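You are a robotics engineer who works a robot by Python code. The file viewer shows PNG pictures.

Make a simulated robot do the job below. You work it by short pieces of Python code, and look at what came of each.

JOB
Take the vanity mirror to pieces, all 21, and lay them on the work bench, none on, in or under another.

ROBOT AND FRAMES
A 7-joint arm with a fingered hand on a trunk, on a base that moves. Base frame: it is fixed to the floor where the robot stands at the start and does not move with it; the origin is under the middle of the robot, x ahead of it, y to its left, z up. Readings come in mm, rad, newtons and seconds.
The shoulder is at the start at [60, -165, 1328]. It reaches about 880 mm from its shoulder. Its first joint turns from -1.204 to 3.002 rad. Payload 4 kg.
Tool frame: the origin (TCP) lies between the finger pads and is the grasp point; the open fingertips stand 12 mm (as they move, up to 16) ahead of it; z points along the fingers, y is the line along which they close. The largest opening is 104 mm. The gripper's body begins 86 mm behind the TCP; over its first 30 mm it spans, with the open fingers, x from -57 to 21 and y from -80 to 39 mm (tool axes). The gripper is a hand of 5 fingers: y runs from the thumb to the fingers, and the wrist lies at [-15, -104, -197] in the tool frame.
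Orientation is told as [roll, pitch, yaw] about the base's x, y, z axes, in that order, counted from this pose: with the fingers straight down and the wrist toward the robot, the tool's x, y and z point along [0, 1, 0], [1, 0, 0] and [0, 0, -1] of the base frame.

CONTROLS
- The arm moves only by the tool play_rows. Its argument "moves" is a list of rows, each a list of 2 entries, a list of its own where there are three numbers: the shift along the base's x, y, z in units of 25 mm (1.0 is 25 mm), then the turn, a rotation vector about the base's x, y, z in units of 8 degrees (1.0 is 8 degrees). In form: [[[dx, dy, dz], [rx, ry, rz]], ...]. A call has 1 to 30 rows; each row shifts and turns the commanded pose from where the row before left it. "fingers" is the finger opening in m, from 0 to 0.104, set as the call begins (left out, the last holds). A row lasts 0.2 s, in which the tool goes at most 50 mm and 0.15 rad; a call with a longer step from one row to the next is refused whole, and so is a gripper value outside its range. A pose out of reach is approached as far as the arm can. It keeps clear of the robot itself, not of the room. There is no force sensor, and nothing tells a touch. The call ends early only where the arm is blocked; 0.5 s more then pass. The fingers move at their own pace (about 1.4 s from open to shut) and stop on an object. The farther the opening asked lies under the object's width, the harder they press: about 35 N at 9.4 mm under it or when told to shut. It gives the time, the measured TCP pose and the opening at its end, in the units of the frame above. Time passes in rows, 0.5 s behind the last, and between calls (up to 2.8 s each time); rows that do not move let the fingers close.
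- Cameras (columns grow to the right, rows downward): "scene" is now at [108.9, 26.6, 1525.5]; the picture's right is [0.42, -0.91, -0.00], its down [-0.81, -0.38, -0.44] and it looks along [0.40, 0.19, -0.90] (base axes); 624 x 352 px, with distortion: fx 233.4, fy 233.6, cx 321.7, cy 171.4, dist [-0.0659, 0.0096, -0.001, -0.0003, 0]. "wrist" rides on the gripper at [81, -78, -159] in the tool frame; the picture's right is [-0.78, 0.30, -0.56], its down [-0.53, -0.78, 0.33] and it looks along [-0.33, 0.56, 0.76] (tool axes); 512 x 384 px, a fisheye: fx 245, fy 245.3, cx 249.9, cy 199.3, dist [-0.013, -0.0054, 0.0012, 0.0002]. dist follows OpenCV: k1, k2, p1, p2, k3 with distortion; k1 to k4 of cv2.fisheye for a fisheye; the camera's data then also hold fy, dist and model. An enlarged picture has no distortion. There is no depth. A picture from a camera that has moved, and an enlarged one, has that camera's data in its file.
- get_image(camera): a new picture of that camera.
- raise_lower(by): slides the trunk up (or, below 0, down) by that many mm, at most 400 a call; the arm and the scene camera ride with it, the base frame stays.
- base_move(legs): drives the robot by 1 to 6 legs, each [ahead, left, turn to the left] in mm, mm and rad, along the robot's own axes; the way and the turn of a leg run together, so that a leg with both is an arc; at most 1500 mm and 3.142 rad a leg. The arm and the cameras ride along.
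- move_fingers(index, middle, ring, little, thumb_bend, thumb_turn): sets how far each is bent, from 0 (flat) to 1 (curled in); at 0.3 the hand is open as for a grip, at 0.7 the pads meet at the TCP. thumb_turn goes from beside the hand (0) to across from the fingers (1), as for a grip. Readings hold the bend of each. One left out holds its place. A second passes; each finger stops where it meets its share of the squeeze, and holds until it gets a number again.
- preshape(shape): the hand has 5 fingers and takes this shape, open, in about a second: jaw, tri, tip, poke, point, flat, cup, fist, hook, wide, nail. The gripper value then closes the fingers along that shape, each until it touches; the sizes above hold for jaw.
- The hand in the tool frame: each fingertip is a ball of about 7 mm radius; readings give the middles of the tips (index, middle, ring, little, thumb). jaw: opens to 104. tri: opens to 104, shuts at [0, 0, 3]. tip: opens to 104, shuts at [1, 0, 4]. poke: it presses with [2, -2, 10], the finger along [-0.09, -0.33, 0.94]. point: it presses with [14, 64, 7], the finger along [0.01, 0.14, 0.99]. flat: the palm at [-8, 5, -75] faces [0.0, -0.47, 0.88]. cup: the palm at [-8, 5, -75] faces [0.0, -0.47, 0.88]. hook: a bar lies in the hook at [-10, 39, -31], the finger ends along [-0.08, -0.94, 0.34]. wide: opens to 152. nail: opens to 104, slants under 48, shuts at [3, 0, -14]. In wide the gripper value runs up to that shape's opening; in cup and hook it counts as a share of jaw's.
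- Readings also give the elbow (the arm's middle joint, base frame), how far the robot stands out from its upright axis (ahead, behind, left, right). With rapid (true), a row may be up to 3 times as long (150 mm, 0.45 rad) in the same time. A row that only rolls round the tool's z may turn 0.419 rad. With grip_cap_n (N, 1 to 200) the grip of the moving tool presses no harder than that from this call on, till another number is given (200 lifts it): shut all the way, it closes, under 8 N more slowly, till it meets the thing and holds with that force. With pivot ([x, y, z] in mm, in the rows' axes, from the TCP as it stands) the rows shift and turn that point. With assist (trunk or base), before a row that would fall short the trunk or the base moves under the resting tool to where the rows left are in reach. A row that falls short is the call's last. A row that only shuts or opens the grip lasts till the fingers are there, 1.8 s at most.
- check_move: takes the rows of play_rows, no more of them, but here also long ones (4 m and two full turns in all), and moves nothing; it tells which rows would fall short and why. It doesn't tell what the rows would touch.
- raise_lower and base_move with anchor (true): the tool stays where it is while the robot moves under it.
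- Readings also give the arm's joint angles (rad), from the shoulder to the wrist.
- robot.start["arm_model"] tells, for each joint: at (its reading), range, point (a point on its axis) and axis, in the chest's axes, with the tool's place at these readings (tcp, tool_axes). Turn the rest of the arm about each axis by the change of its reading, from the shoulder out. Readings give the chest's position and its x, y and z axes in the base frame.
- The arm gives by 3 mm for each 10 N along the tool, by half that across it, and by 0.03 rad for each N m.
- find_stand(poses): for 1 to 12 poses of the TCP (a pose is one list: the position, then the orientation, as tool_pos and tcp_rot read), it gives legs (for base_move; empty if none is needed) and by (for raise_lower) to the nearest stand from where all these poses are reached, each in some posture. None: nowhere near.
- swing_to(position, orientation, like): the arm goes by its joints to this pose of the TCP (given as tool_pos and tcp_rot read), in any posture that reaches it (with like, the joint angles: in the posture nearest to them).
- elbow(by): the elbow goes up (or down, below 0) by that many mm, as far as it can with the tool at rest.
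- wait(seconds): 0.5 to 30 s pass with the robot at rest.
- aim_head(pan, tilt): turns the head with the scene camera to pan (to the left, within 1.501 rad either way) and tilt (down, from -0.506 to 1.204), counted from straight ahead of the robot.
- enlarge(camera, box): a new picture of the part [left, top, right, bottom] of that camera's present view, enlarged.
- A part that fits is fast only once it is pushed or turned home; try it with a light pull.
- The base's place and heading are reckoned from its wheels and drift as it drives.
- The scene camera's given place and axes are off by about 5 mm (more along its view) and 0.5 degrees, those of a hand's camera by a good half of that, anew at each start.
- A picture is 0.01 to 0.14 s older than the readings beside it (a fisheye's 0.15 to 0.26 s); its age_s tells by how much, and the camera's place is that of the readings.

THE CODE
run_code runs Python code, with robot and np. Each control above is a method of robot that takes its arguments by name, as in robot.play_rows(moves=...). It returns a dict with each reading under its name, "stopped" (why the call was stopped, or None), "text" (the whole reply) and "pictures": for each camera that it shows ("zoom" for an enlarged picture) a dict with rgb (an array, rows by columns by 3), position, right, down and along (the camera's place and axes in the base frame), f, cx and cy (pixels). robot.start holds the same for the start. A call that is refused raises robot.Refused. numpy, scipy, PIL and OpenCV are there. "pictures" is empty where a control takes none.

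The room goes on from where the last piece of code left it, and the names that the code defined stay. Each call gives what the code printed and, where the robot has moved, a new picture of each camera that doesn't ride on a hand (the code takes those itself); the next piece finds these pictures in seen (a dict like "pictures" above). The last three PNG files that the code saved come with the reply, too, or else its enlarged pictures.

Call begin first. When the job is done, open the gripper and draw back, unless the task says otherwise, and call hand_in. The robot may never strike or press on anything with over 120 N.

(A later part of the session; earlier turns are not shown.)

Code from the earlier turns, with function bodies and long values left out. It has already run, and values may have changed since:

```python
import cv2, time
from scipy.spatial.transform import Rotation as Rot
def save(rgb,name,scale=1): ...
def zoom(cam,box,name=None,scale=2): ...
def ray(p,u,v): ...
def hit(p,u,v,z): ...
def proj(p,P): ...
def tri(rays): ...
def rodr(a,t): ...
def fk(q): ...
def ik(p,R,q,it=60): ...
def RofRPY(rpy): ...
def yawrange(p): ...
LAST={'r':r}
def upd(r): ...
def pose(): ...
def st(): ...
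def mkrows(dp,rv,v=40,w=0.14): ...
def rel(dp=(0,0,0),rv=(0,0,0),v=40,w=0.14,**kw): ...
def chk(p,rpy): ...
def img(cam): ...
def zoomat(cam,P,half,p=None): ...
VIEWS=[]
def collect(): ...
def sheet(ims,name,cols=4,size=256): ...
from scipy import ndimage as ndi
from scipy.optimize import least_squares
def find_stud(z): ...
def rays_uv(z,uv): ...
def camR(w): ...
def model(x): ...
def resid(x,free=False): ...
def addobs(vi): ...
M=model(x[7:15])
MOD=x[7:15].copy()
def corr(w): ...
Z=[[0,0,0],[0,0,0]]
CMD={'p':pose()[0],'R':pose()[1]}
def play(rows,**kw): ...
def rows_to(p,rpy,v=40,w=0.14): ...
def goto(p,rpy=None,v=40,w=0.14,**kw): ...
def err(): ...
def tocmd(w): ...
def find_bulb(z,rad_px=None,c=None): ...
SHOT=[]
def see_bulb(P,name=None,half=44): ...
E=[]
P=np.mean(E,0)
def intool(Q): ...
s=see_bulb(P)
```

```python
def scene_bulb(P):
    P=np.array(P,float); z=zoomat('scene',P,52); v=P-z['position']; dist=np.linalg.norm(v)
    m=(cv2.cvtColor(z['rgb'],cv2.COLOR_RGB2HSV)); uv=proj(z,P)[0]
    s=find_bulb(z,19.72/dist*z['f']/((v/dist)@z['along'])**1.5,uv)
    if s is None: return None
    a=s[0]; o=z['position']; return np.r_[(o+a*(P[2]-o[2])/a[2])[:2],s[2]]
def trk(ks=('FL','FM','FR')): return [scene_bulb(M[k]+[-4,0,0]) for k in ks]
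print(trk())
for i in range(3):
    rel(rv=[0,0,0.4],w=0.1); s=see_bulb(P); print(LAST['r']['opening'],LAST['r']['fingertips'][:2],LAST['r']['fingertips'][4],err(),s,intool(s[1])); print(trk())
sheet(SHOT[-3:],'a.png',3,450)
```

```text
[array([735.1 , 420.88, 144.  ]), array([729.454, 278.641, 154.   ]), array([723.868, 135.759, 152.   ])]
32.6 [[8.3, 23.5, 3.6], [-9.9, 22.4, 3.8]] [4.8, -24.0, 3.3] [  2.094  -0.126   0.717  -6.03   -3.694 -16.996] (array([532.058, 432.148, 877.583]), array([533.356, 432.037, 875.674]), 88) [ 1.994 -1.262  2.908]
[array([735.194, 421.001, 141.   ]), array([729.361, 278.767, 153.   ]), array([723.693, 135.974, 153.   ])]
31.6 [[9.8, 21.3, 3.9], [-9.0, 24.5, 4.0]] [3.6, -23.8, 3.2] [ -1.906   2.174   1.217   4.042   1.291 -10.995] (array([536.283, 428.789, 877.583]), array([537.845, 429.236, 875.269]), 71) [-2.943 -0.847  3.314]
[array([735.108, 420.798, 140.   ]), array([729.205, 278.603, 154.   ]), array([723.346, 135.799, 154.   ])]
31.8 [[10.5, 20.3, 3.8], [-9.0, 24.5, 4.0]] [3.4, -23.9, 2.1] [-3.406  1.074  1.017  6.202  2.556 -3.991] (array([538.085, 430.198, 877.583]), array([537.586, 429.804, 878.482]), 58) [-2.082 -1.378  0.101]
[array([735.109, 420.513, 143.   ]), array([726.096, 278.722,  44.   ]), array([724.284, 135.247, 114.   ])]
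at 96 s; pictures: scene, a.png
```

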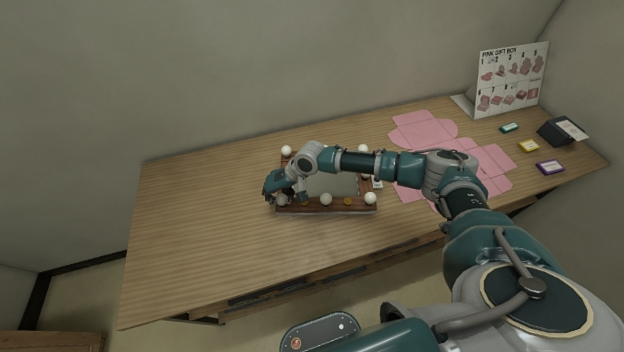

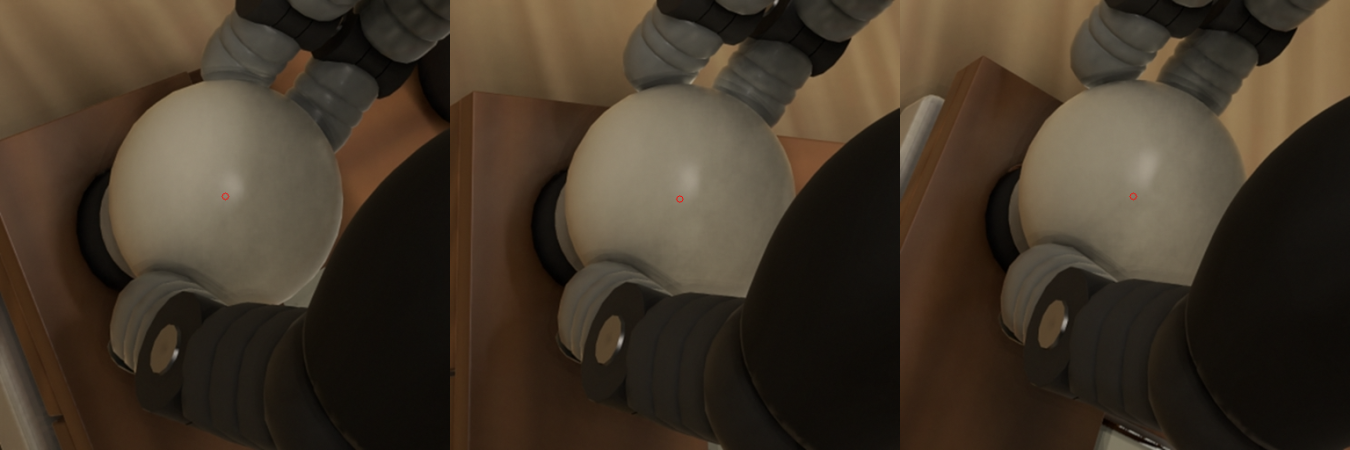

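```python
ims=[]
for k in ('NL','NM','NR','FL'):
    z=zoomat('scene',M[k]-[0,0,10],52); u,v=proj(z,M[k]-[0,0,10])[0].astype(int)
    ims.append(cv2.resize(z['rgb'][v-70:v+70,u-70:u+70],(512,512),interpolation=cv2.INTER_CUBIC))
sheet(ims,'a.png',2,512)
w=img('wrist'); save(w['rgb'],'b.png',2)
ims=[]
for v in VIEWS[6:]:
    for k in ('NL','NM','ML','NR','MR'):
        if k in v['z']: ims.append(v['z'][k]['rgb'])
sheet(ims,'c.png',5,300)
```

```text
at 96 s; pictures: a.png, b.png, c.png
```

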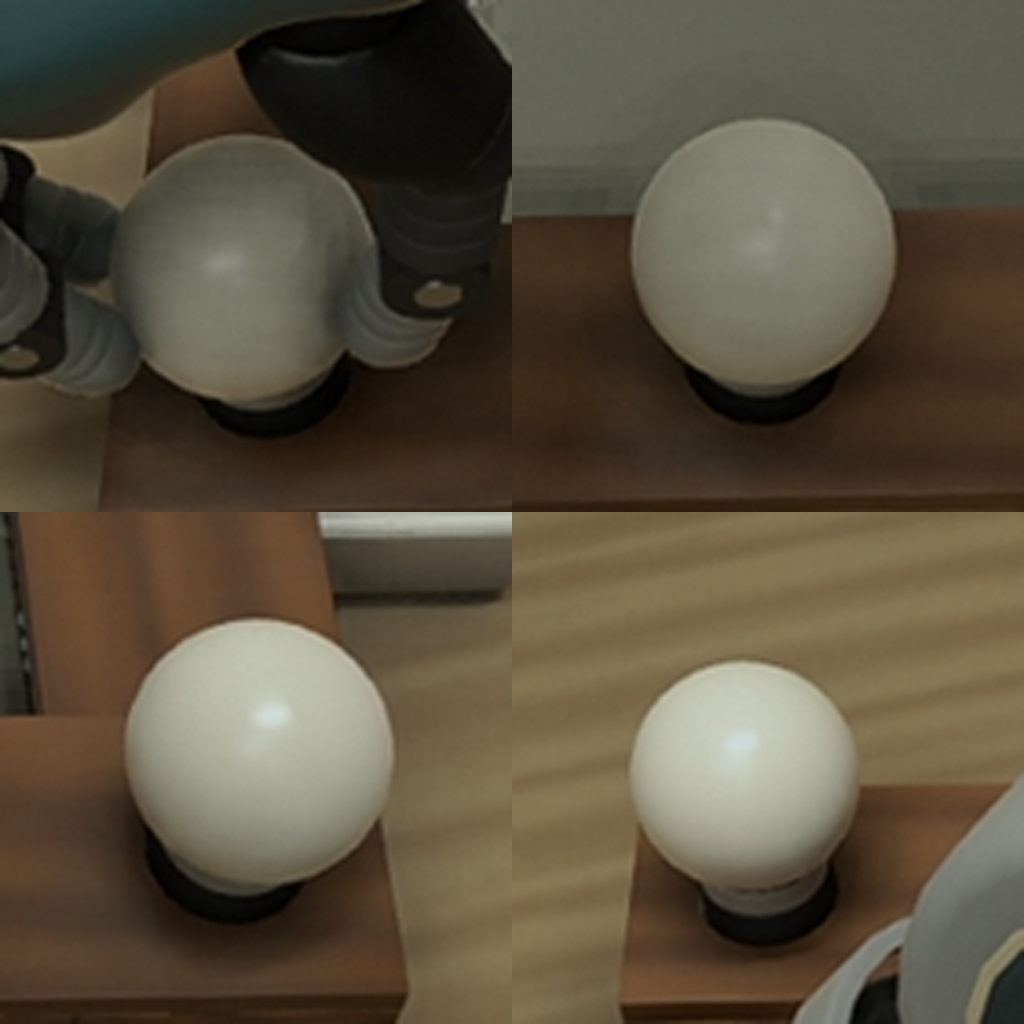

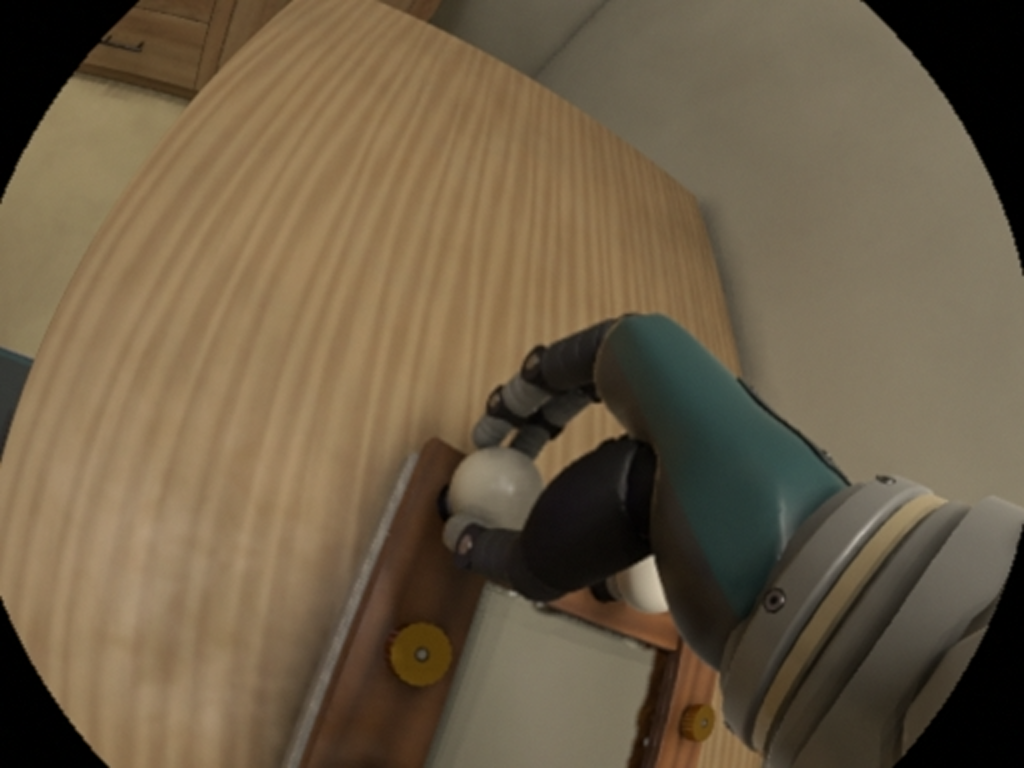

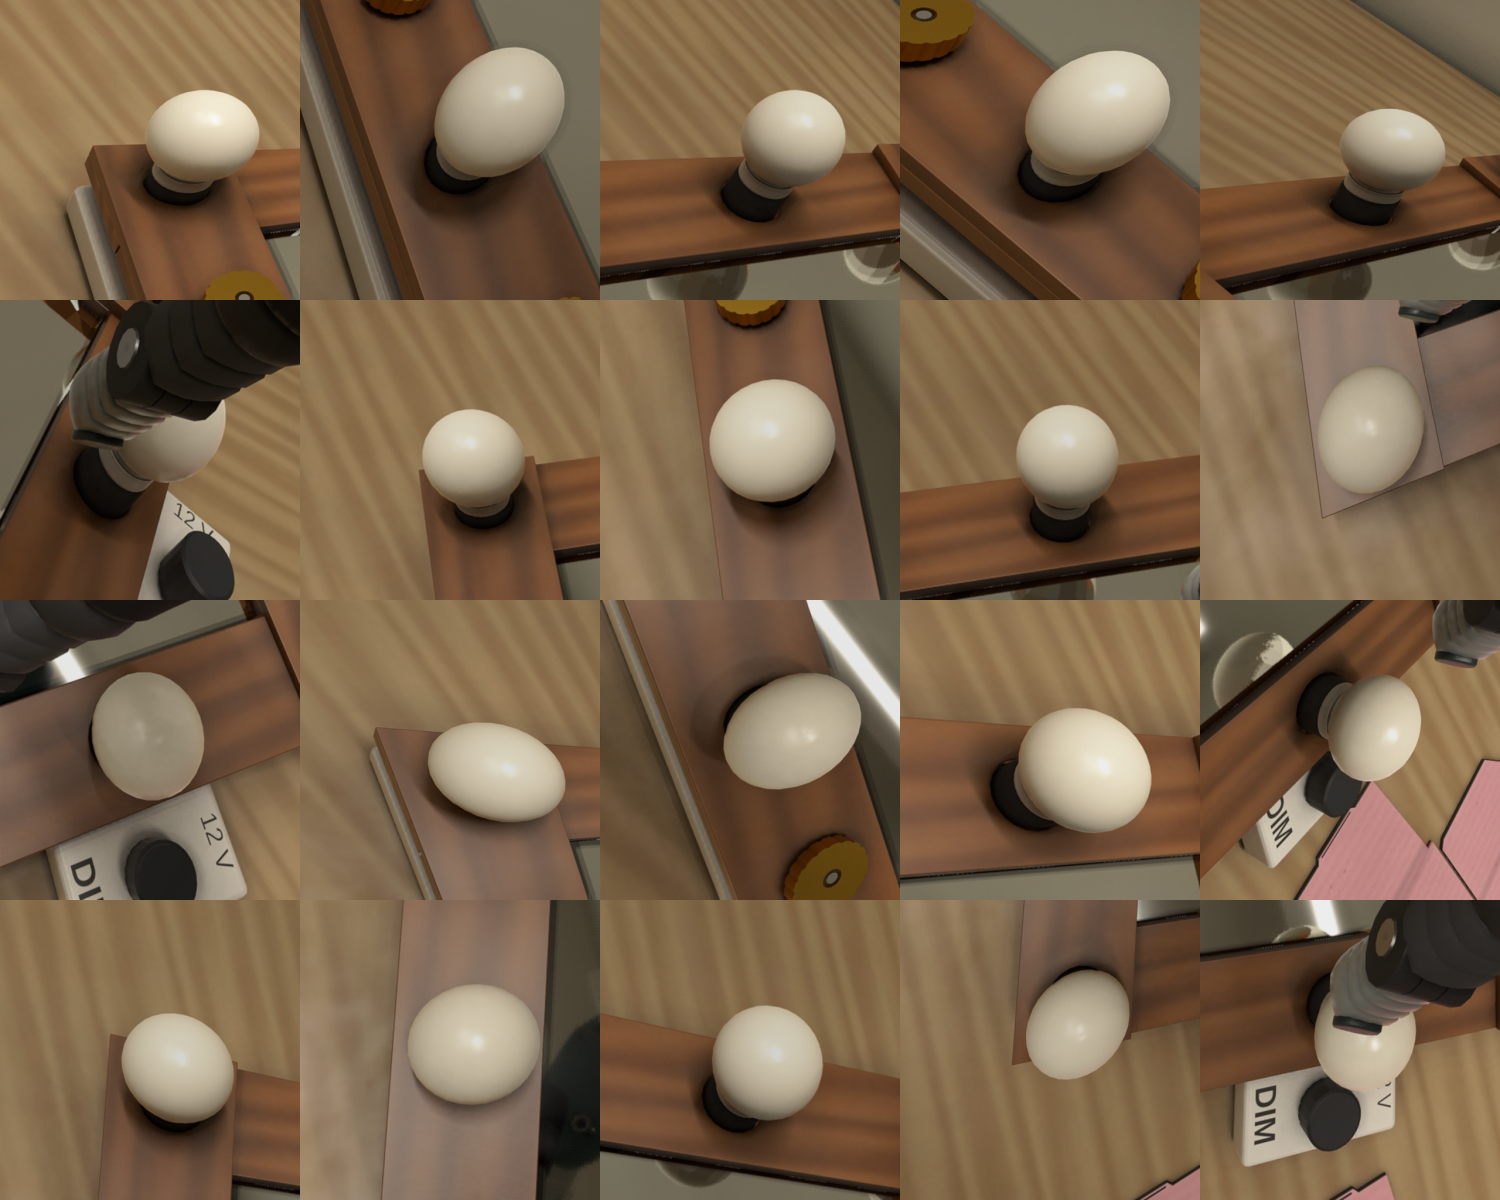

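```python
def scrop(P,h=70):
    z=zoomat('scene',P,52); u,v=proj(z,P)[0].astype(int)
    return cv2.resize(z['rgb'][max(v-h,0):v+h,max(u-h,0):u+h],(512,512),interpolation=cv2.INTER_CUBIC)
def tips(): 
    f=LAST['r']['fingertips']; return LAST['r']['opening'],f[0],f[1],f[4]
ims=[scrop(P-[0,0,10]),SHOT[-1]]
for i in range(2):
    rel([0,0,2.5]); s=see_bulb(P+[0,0,2.5*i]); print(tips(),err(),intool(s[1])); ims+=[scrop(P-[0,0,10]),SHOT[-1]]
sheet(ims[0::2]+ims[1::2],'a.png',3,450)
```

```text
(31.5, [10.5, 20.3, 3.8], [-7.6, 24.1, 4.6], [2.8, -23.6, 1.8]) [-3.506  0.774 -1.083  5.13   1.639 -0.995] [-2.155 -1.654  2.013]
(31.1, [10.5, 20.3, 3.8], [-7.6, 24.1, 4.6], [2.4, -24.3, 2.4]) [-4.606  1.074 -3.883  5.269  3.639  1.01 ] [-2.875 -2.732 -0.057]
at 97 s; pictures: scene, a.png
```

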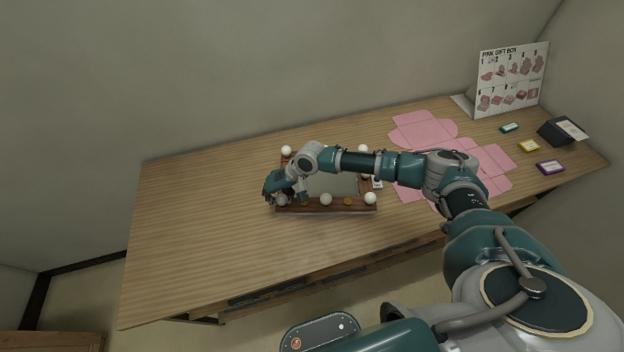

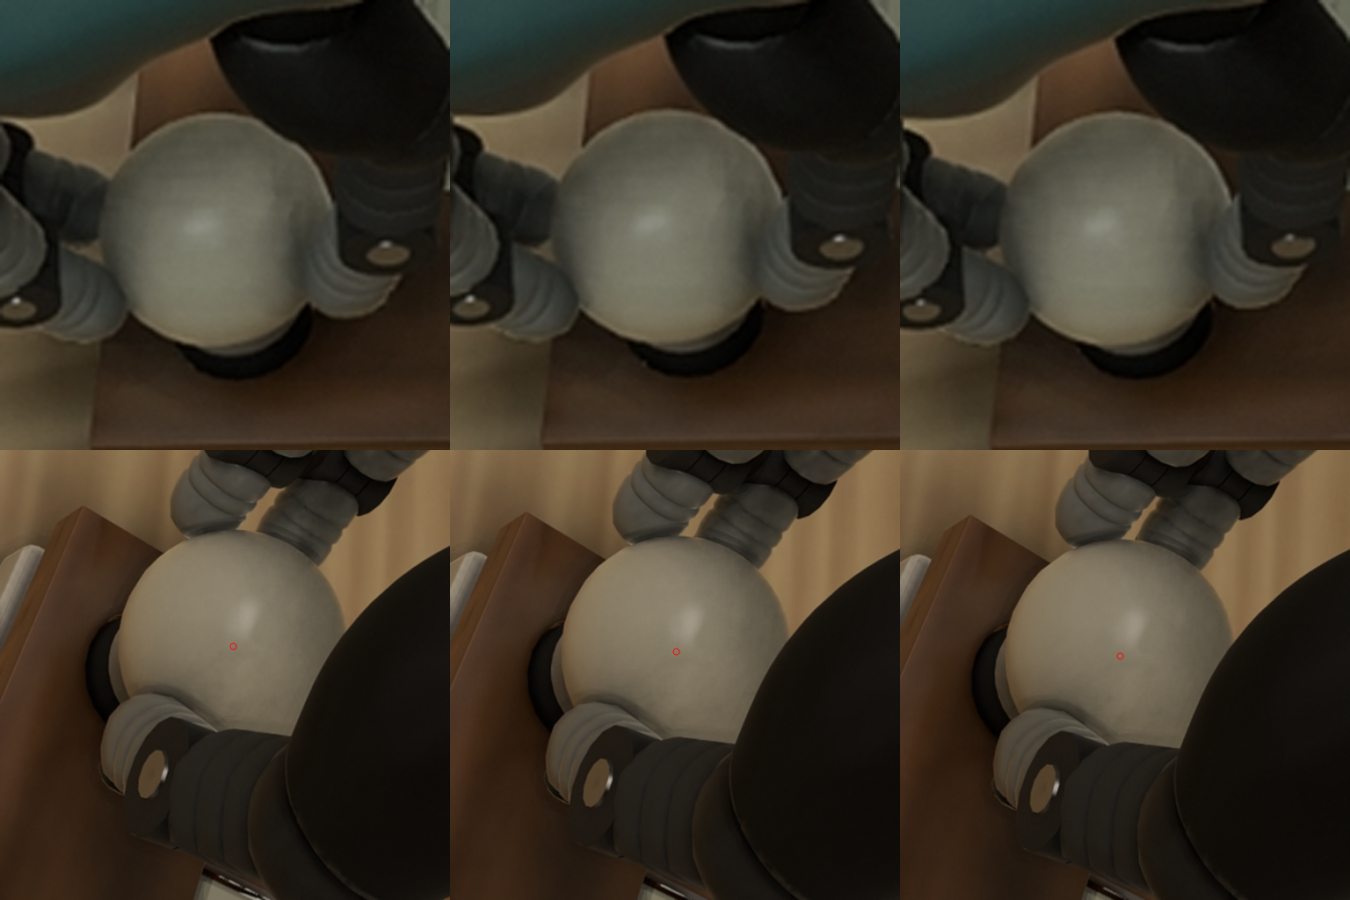

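```python
rel([0,0,-5]); play([Z],fingers=0.058); s=see_bulb(P); print(err(),s,intool(s[1]))
goto(CMD['p'],[0,0,0.0]); s=see_bulb(P); print(err(),s,intool(s[1]))
goto([s[1][0],s[1][1],CMD['p'][2]]); s=see_bulb(P); print(CMD['p'],err(),s,intool(s[1]))
play([Z],fingers=0.0,grip_cap_n=12); print(tips(),err())
for i in range(6):
    rel(rv=[0,0,0.4],w=0.14); s=see_bulb(P); print(tips(),err(),s[1],s[2])
sheet(SHOT[-6:],'a.png',3,450)
```

```text
[ 0.194  0.874  1.717  6.845 -2.48   2.993] (array([532.674, 427.778, 877.583]), array([534.67 , 429.443, 873.796]), 99) [ 0.801 -1.944  4.787]
[ 0.294 -0.026  0.717  0.999 -1.    -0.999] (array([535.354, 432.203, 877.583]), array([535.972, 431.592, 876.336]), 140) [0.266 0.365 2.247]
[535.972 431.592 878.583] [ 0.328 -0.292  0.817 -0.992 -4.002  3.998] (array([535.013, 432.38 , 877.583]), array([535.935, 431.447, 875.669]), 140) [-0.145 -0.036  2.914]
(33.4, [9.2, 22.7, 4.1], [-8.7, 23.3, 3.6], [-0.4, -25.2, 2.4]) [ 0.528  0.008  1.317 -0.992 -4.002  3.998]
(33.5, [9.2, 22.7, 4.1], [-10.0, 22.1, 2.6], [4.8, -25.2, 3.1]) [ 2.428  1.008  2.217 -2.766 -1.161 -5.   ] [533.194 430.17  874.087] 76
(33.3, [8.5, 20.6, 3.0], [-8.6, 23.4, 3.6], [3.5, -23.4, 3.5]) [-1.672  4.008  1.517  4.958 -0.647 -4.994] [537.304 426.691 876.407] 63
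(32.1, [9.1, 18.9, 3.2], [-8.6, 23.4, 3.6], [5.1, -21.9, 1.7]) [-5.672  3.608  1.517  7.19   4.723  3.017] [540.4   426.219 876.634] 57
(30.8, [8.9, 17.4, 3.0], [-8.7, 23.0, 3.8], [8.1, -19.7, 1.7]) [-6.772  1.208  0.617  5.784  8.157 -4.976] [542.075 430.044 874.886] 50
(28.7, [8.1, 15.6, 2.0], [-8.2, 20.9, 3.1], [7.6, -15.4, 0.8]) [-5.072  0.808 -0.783  2.456  6.631  3.012] [527.059 423.258 889.601] 23
(20.9, [8.1, 9.2, 2.3], [-9.0, 17.4, 3.0], [9.7, -10.7, -0.4]) [-2.172 -0.192 -0.183  2.362 10.021  6.022] [531.592 431.944 872.098] 24
at 110 s; pictures: scene, a.png
```

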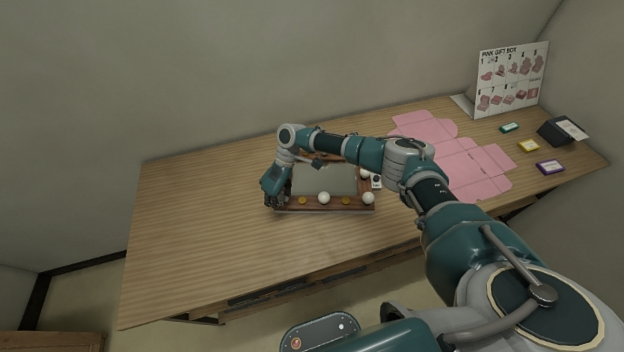

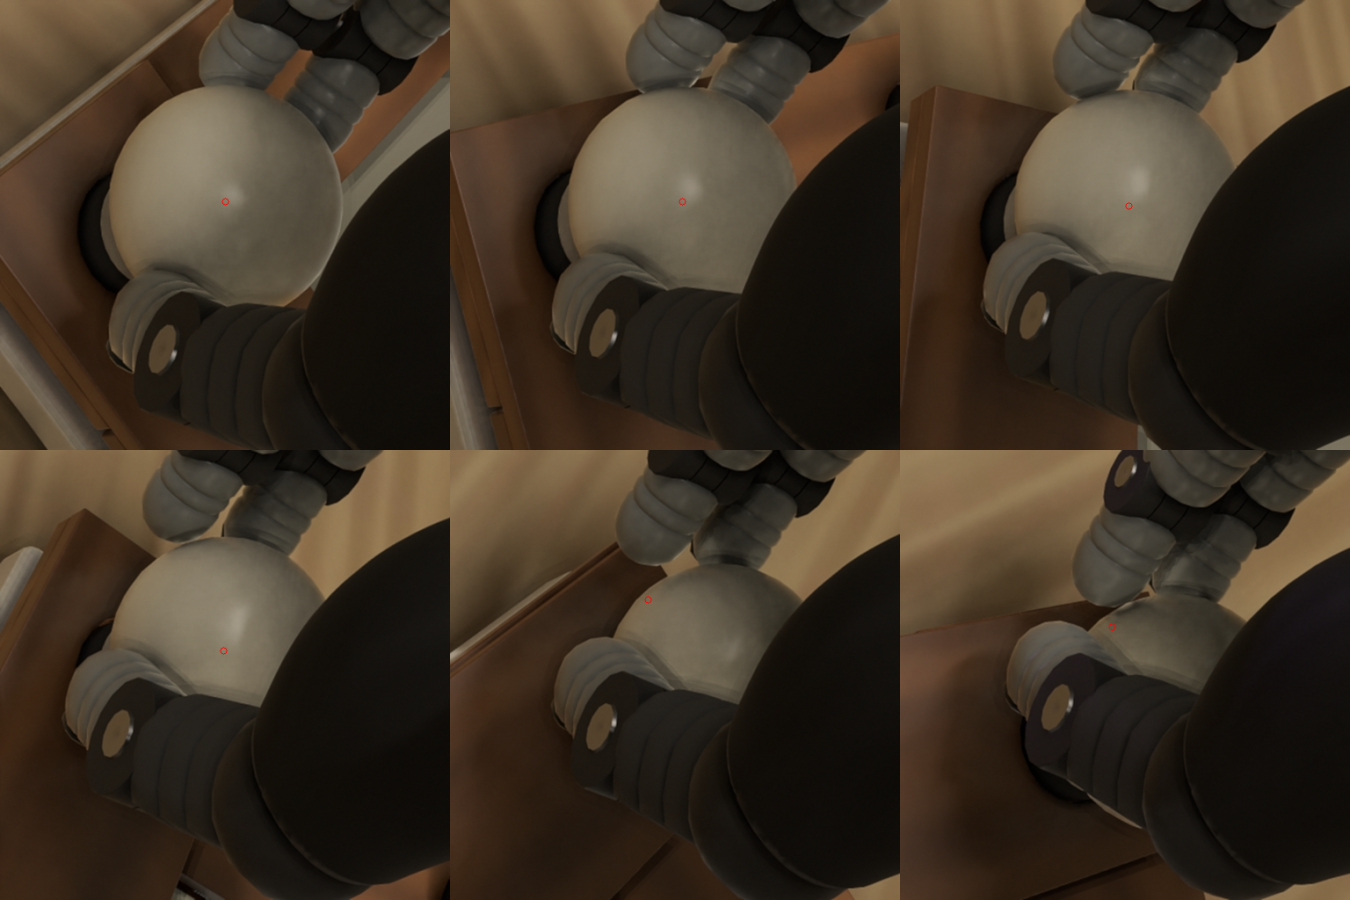

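```python
play([Z],fingers=0.066); print(err()); rel([0,0,45],v=20); goto(CMD['p'],[0,0,0.3]); 
print(see_bulb(P,'b.png')); print(trk()); st()
w=img('wrist'); save(w['rgb'],'a.png',2)
```

```text
[-0.472  1.708 -1.083  4.238  0.196  4.995]
(array([544.015, 434.902, 877.583]), array([544.102, 434.862, 877.417]), 117)
[array([743.771, 419.533, 126.   ]), array([734.246, 277.644, 149.   ]), array([724.293, 135.126, 151.   ])]
t 116.5 pos [536.4, 432.6, 924.1] rot [0.002, 0.0, 0.3] open 64.8 q [0.794, 0.532, -1.276, 1.857, 0.309, -1.354, 1.199] elb [383.7, 73.2, 1119.4] chest [38.6, 317.8, 1327.3]
at 117 s; pictures: scene, b.png, a.png
```

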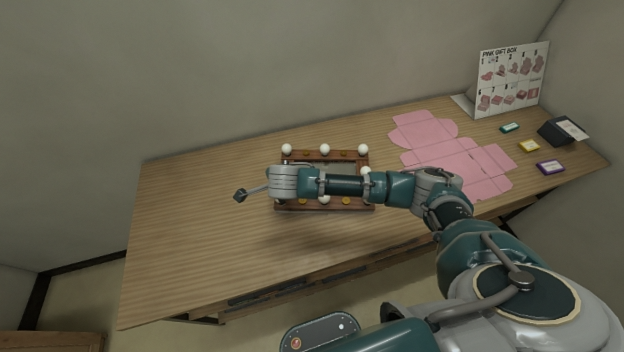

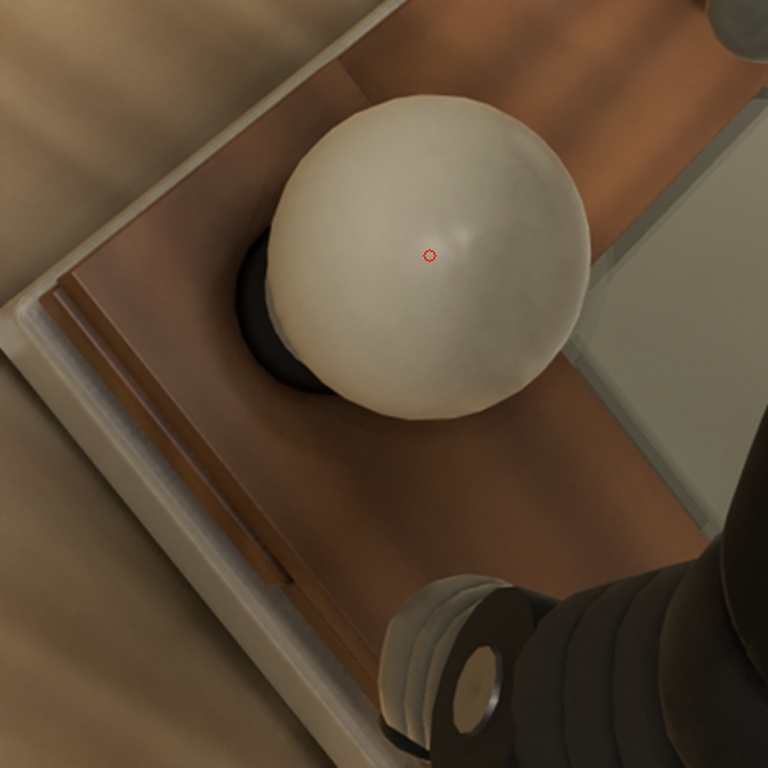

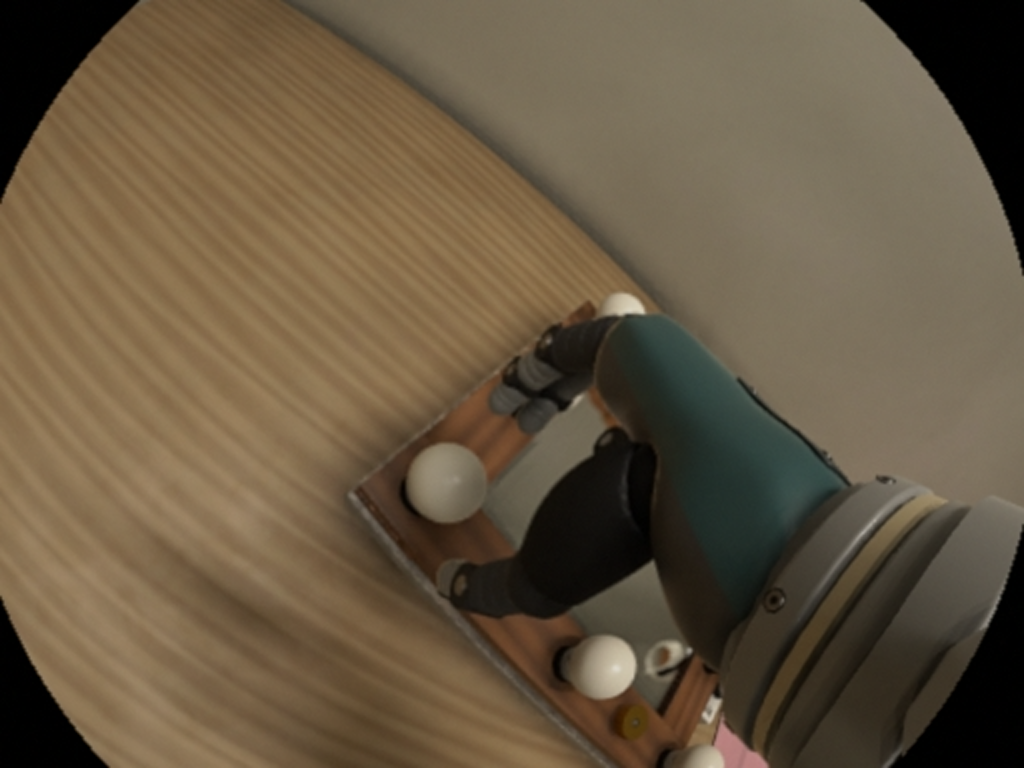

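```python
def fitmirror(obs):
    # obs: name->xy ; returns model with same dimensions
    def f(t):
        m=model(np.r_[t,MOD[3:]]); return np.concatenate([m[k][:2]-np.array(v)[:2] for k,v in obs.items()])
    s=least_squares(f,MOD[:3]); return s.x,s.fun
MOD[:3]=[636.5,281.5,-0.088]; M=model(MOD); print(M['NL'])
goto([600,440,960],[0,0,0.3]); 
t=chk([640,430,945],[0,-0.9,0.2]); print(t)
goto([640,430,965],[0,-0.7,0.2]); st()
w=img('wrist'); save(w['rgb'],'a.png',2); print(w['position'])
ims=[]
for k in ('NL','ML','FL','NM'):
    z=zoomat('wrist',M[k]-[0,0,20],32,w)
    if z is not None: ims.append(z['rgb'])
sheet(ims,'b.png',2,600)
```

```text
[545.53  433.613 877.583]
every row is in reach
fingertips at the last pose, as now bent (base frame): [[665.0, 445.0, 974.0], [669.0, 429.0, 974.0], [597.0, 397.0, 975.0], [594.0, 385.0, 978.0], [617.0, 426.0, 911.0]]
t 118.9 pos [639.0, 430.6, 965.0] rot [0.0, -0.698, 0.203] open 64.8 q [0.684, 0.524, -1.299, 1.723, -0.571, -1.157, 1.58] elb [357.2, 69.0, 1097.6] chest [38.5, 315.0, 1329.0]
[ 462.4  476.6 1036.5]
at 119 s; pictures: scene, a.png, b.png
```

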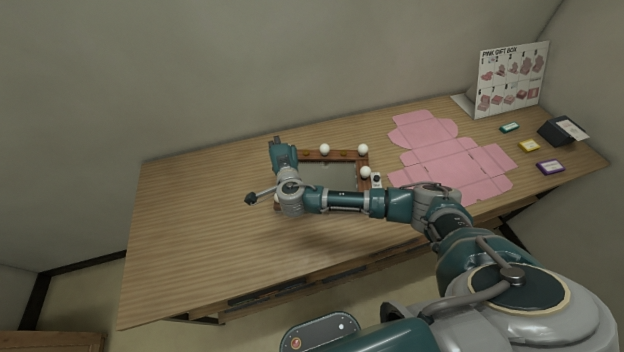

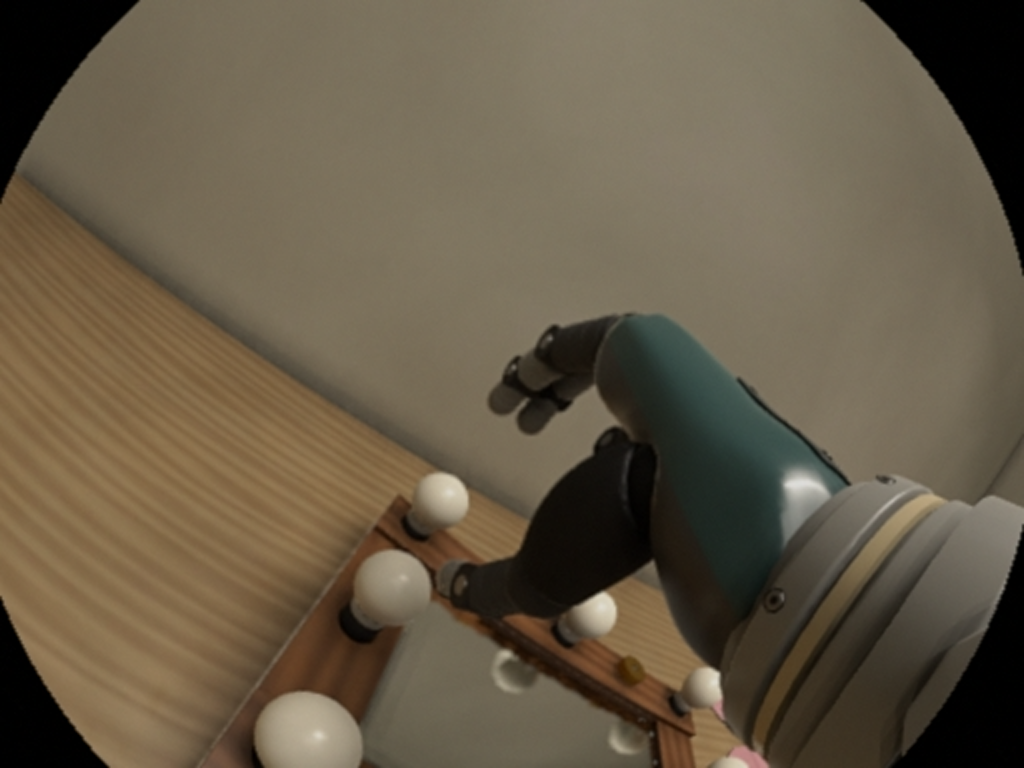

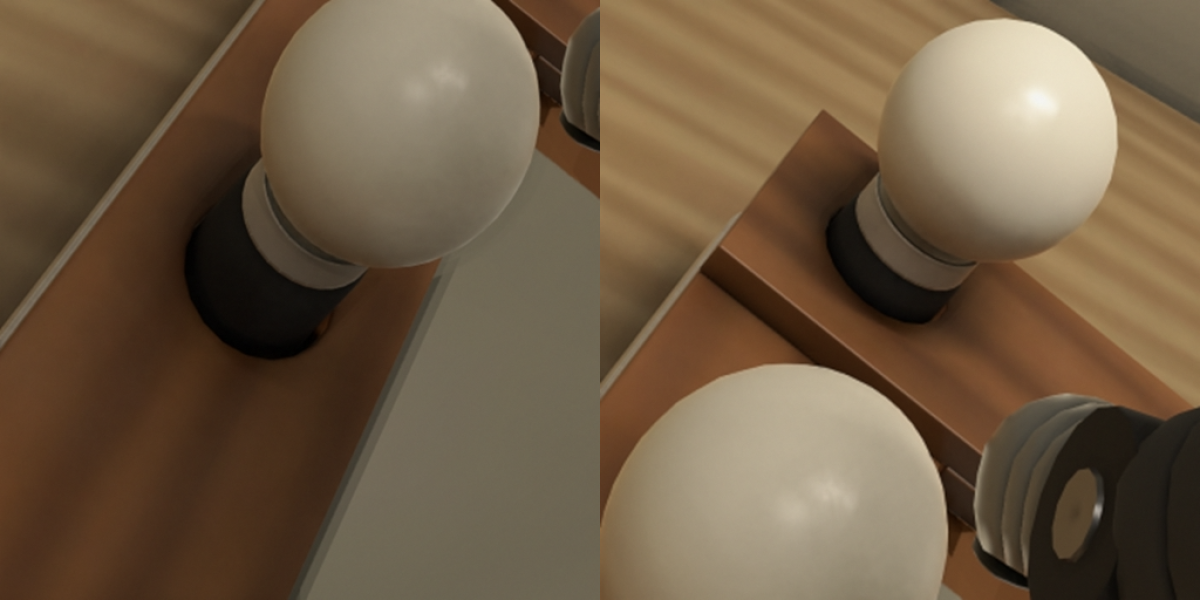

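```python
goto([600,400,990],[0,-0.4,0.6]); print(chk([520,370,960],[0,-0.8,1.5]).split('\n')[0])
goto([520,370,960],[0,-0.8,1.5]); st()
w=img('wrist'); save(w['rgb'],'a.png',2); print(w['position'])
ims=[]
for k in ('NL','ML'):
    z=zoomat('wrist',M[k]-[0,0,15],32,w)
    if z is not None: ims.append(z['rgb'])
sheet(ims,'b.png',2,700)
```

```text
every row is in reach
t 122.1 pos [518.7, 370.9, 958.9] rot [-0.005, -0.802, 1.503] open 64.8 q [0.602, 0.946, -1.173, 1.59, -0.229, 0.651, 1.068] elb [317.9, -57.3, 1157.4] chest [37.6, 314.0, 1329.4]
[ 427.   207.5 1013.5]
at 122 s; pictures: scene, a.png, b.png
```

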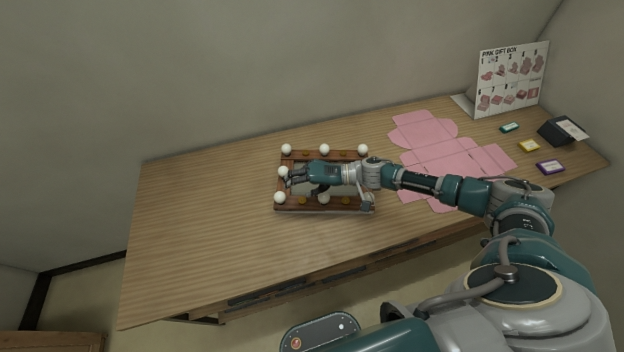

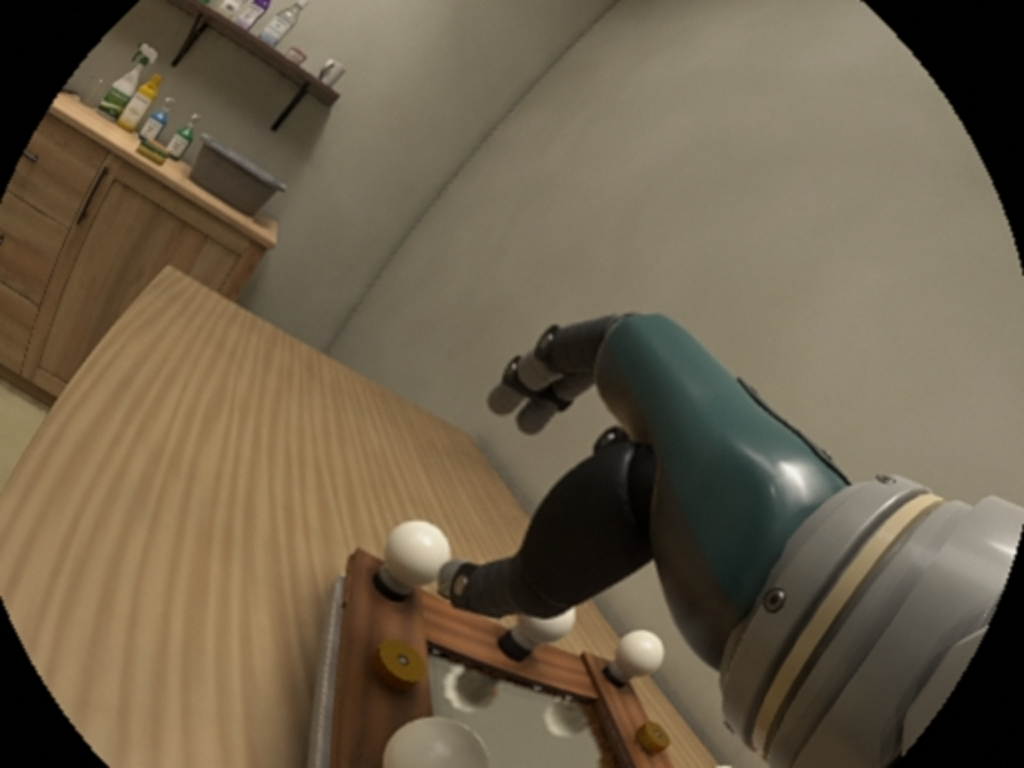

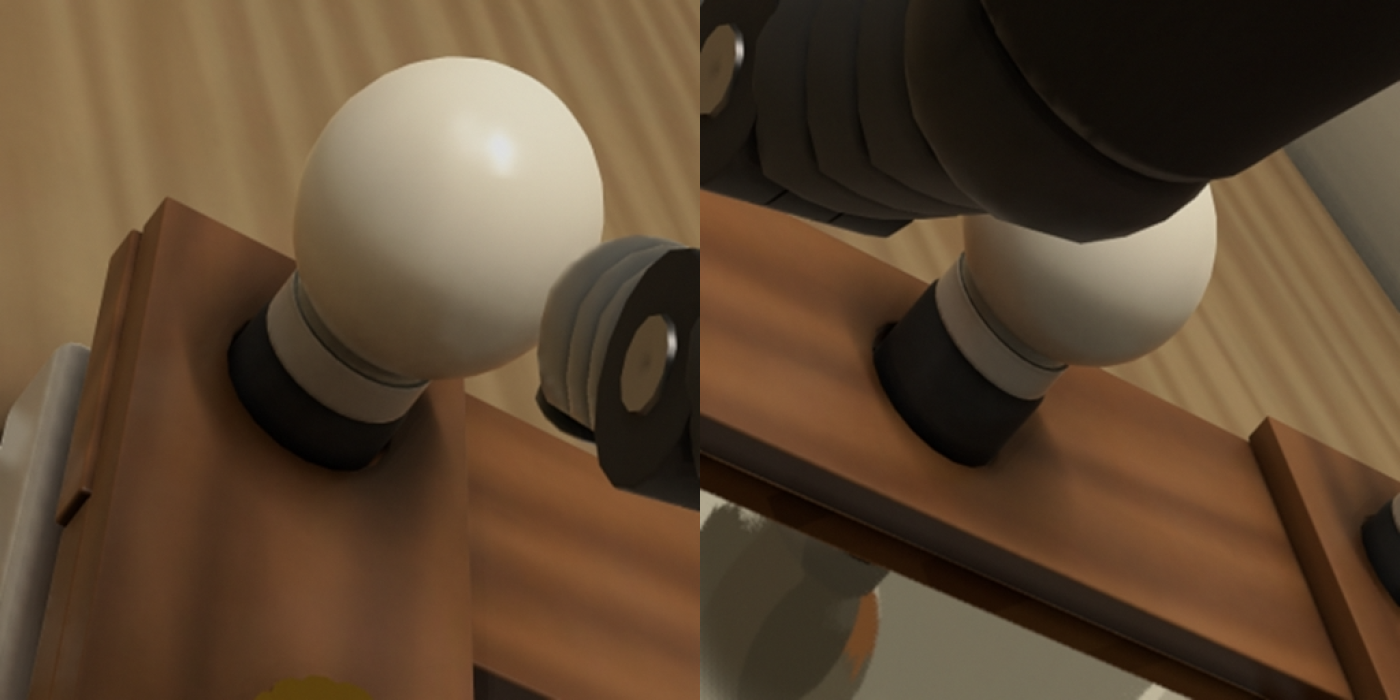

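```python
P=np.array([544.,435,877.6])
goto([540,420,975],[0,0,0.6]); goto(P+[0,0,40],[0,0,0.3],fingers=0.06); s=see_bulb(P); print(s)
P[:2]=s[1][:2]; goto(P+[0,0,0],[0,0,0.3],v=12); s=see_bulb(P); print(s,intool(s[1]))
goto([s[1][0],s[1][1],CMD['p'][2]]); s=see_bulb(P); print(CMD['p'],err(),s,intool(s[1])); P[:2]=s[1][:2]
play([Z],fingers=0.0,grip_cap_n=18); print(tips(),err())
BOX=[195,205,295,305]
ims=[zoom('wrist',BOX)['rgb']]; ims2=[scrop(P-[0,0,10])]
for i in range(3):
    rel([0,0,-3]); print(tips(),err()); ims.append(zoom('wrist',BOX)['rgb']); ims2.append(scrop(P-[0,0,10]))
sheet(ims+ims2,'a.png',4,400)
```

```text
(array([543.569, 436.166, 877.6  ]), array([544.645, 435.604, 875.437]), 167)
(array([545.421, 436.575, 877.6  ]), array([546.66 , 435.918, 875.618]), 129) [-0.296  2.018  1.982]
[546.66  435.918 877.6  ] [-0.16   1.182 -0.4   -0.659 -1.252  1.999] (array([544.877, 436.364, 877.6  ]), array([545.469, 436.046, 876.63 ]), 131) [ 0.475 -1.101  0.97 ]
(34.3, [9.2, 22.6, 4.6], [-8.6, 24.3, 4.5], [-0.5, -25.5, 3.4]) [ 0.34   0.682 -0.6    1.251 -0.66   0.   ]
(32.0, [9.7, 21.6, 3.7], [-8.3, 22.2, 4.2], [-0.5, -25.5, 3.4]) [ 0.04   1.182  2.3    1.844 -2.569  2.001]
(31.6, [9.7, 21.6, 3.7], [-9.7, 21.2, 3.5], [-0.5, -25.5, 3.4]) [ 2.54   2.082  5.3    4.052 -2.929  3.006]
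(32.0, [9.7, 21.6, 3.7], [-9.7, 21.2, 3.5], [-0.5, -25.5, 3.4]) [ 2.54   2.382  7.8    4.052 -2.929  3.006]
at 132 s; pictures: scene, a.png
```

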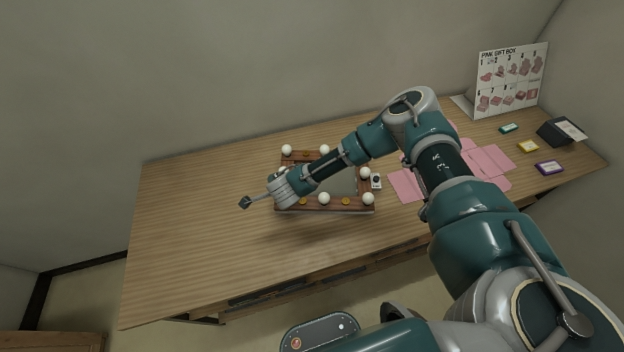

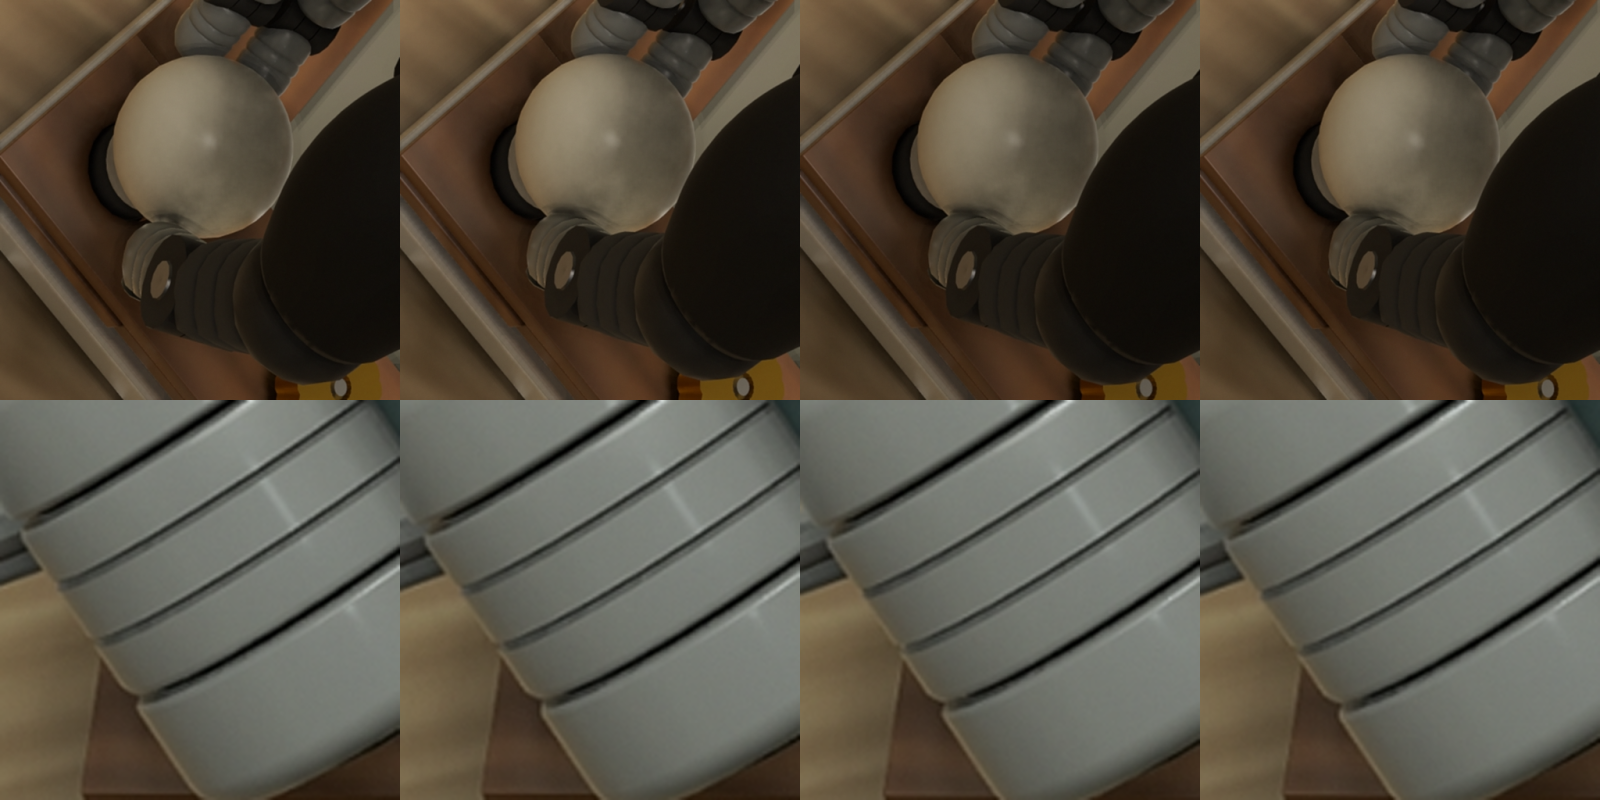

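```python
rel([0,0,9]); print(tips(),err())
ims=[zoom('wrist',BOX)['rgb']]
for a in (0.1,0.1,0.1,-0.1,-0.1,-0.1,-0.1,-0.1,-0.1,0.15,0.15):
    play(mkrows([0,0,0],[0,0,a])+[Z]); print(a,tips(),err()); ims.append(zoom('wrist',BOX)['rgb'])
sheet(ims,'a.png',4,400)
```

```text
(31.3, [9.7, 21.6, 3.7], [-9.1, 22.1, 3.3], [0.1, -25.2, 2.6]) [ 0.74   1.382 -0.1    0.     0.     1.   ]
0.1 (31.3, [9.8, 23.3, 4.8], [-9.1, 22.1, 3.3], [2.2, -24.1, 2.7]) [ 0.04  -0.018 -0.5    0.776 -1.843 -3.   ]
0.1 (30.9, [9.8, 23.3, 4.8], [-8.9, 21.8, 3.4], [3.0, -25.2, 2.8]) [ 0.44  -0.318 -0.4   -0.799 -2.713 -2.002]
0.1 (30.6, [9.8, 23.3, 4.8], [-10.2, 21.6, 4.3], [3.0, -25.2, 2.8]) [ 0.44   0.082 -0.4   -1.39   0.262 -1.999]
-0.1 (30.3, [8.6, 22.3, 4.5], [-9.6, 22.8, 3.9], [-1.3, -24.7, 2.7]) [-0.86   1.182  0.     0.399  1.357 -1.   ]
-0.1 (30.0, [8.6, 22.3, 4.5], [-8.8, 22.5, 3.5], [-2.8, -24.7, 3.2]) [-0.76   3.682 -1.4    1.178 -2.759  7.   ]
-0.1 (30.0, [8.6, 22.3, 4.5], [-8.8, 22.5, 3.5], [-2.5, -25.3, 2.7]) [-0.46   3.482 -1.1    1.308  2.508  8.998]
-0.1 (30.3, [8.6, 22.3, 4.5], [-9.2, 23.2, 4.4], [-1.8, -25.5, 3.0]) [-0.66   1.682  0.1    0.806 -3.918  6.   ]
-0.1 (30.5, [8.6, 22.3, 4.5], [-9.2, 23.2, 4.4], [-1.8, -25.5, 3.0]) [-0.66   1.682  0.     2.31  -2.768 15.003]
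-0.1 (30.3, [8.6, 22.3, 4.5], [-9.2, 23.2, 4.4], [-1.8, -25.5, 3.0]) [-0.76   1.582  0.2    4.     0.026 13.   ]
0.15 (30.6, [8.4, 22.9, 3.5], [-9.0, 21.3, 3.6], [3.7, -25.7, 2.8]) [ 1.04  -0.218 -0.2   -4.405  2.366  1.006]
0.15 (31.3, [8.1, 23.7, 4.6], [-10.1, 22.1, 3.0], [5.7, -24.1, 3.2]) [ 0.94  -0.418 -0.3    0.365  2.206 -1.001]
at 141 s; pictures: scene, a.png
```

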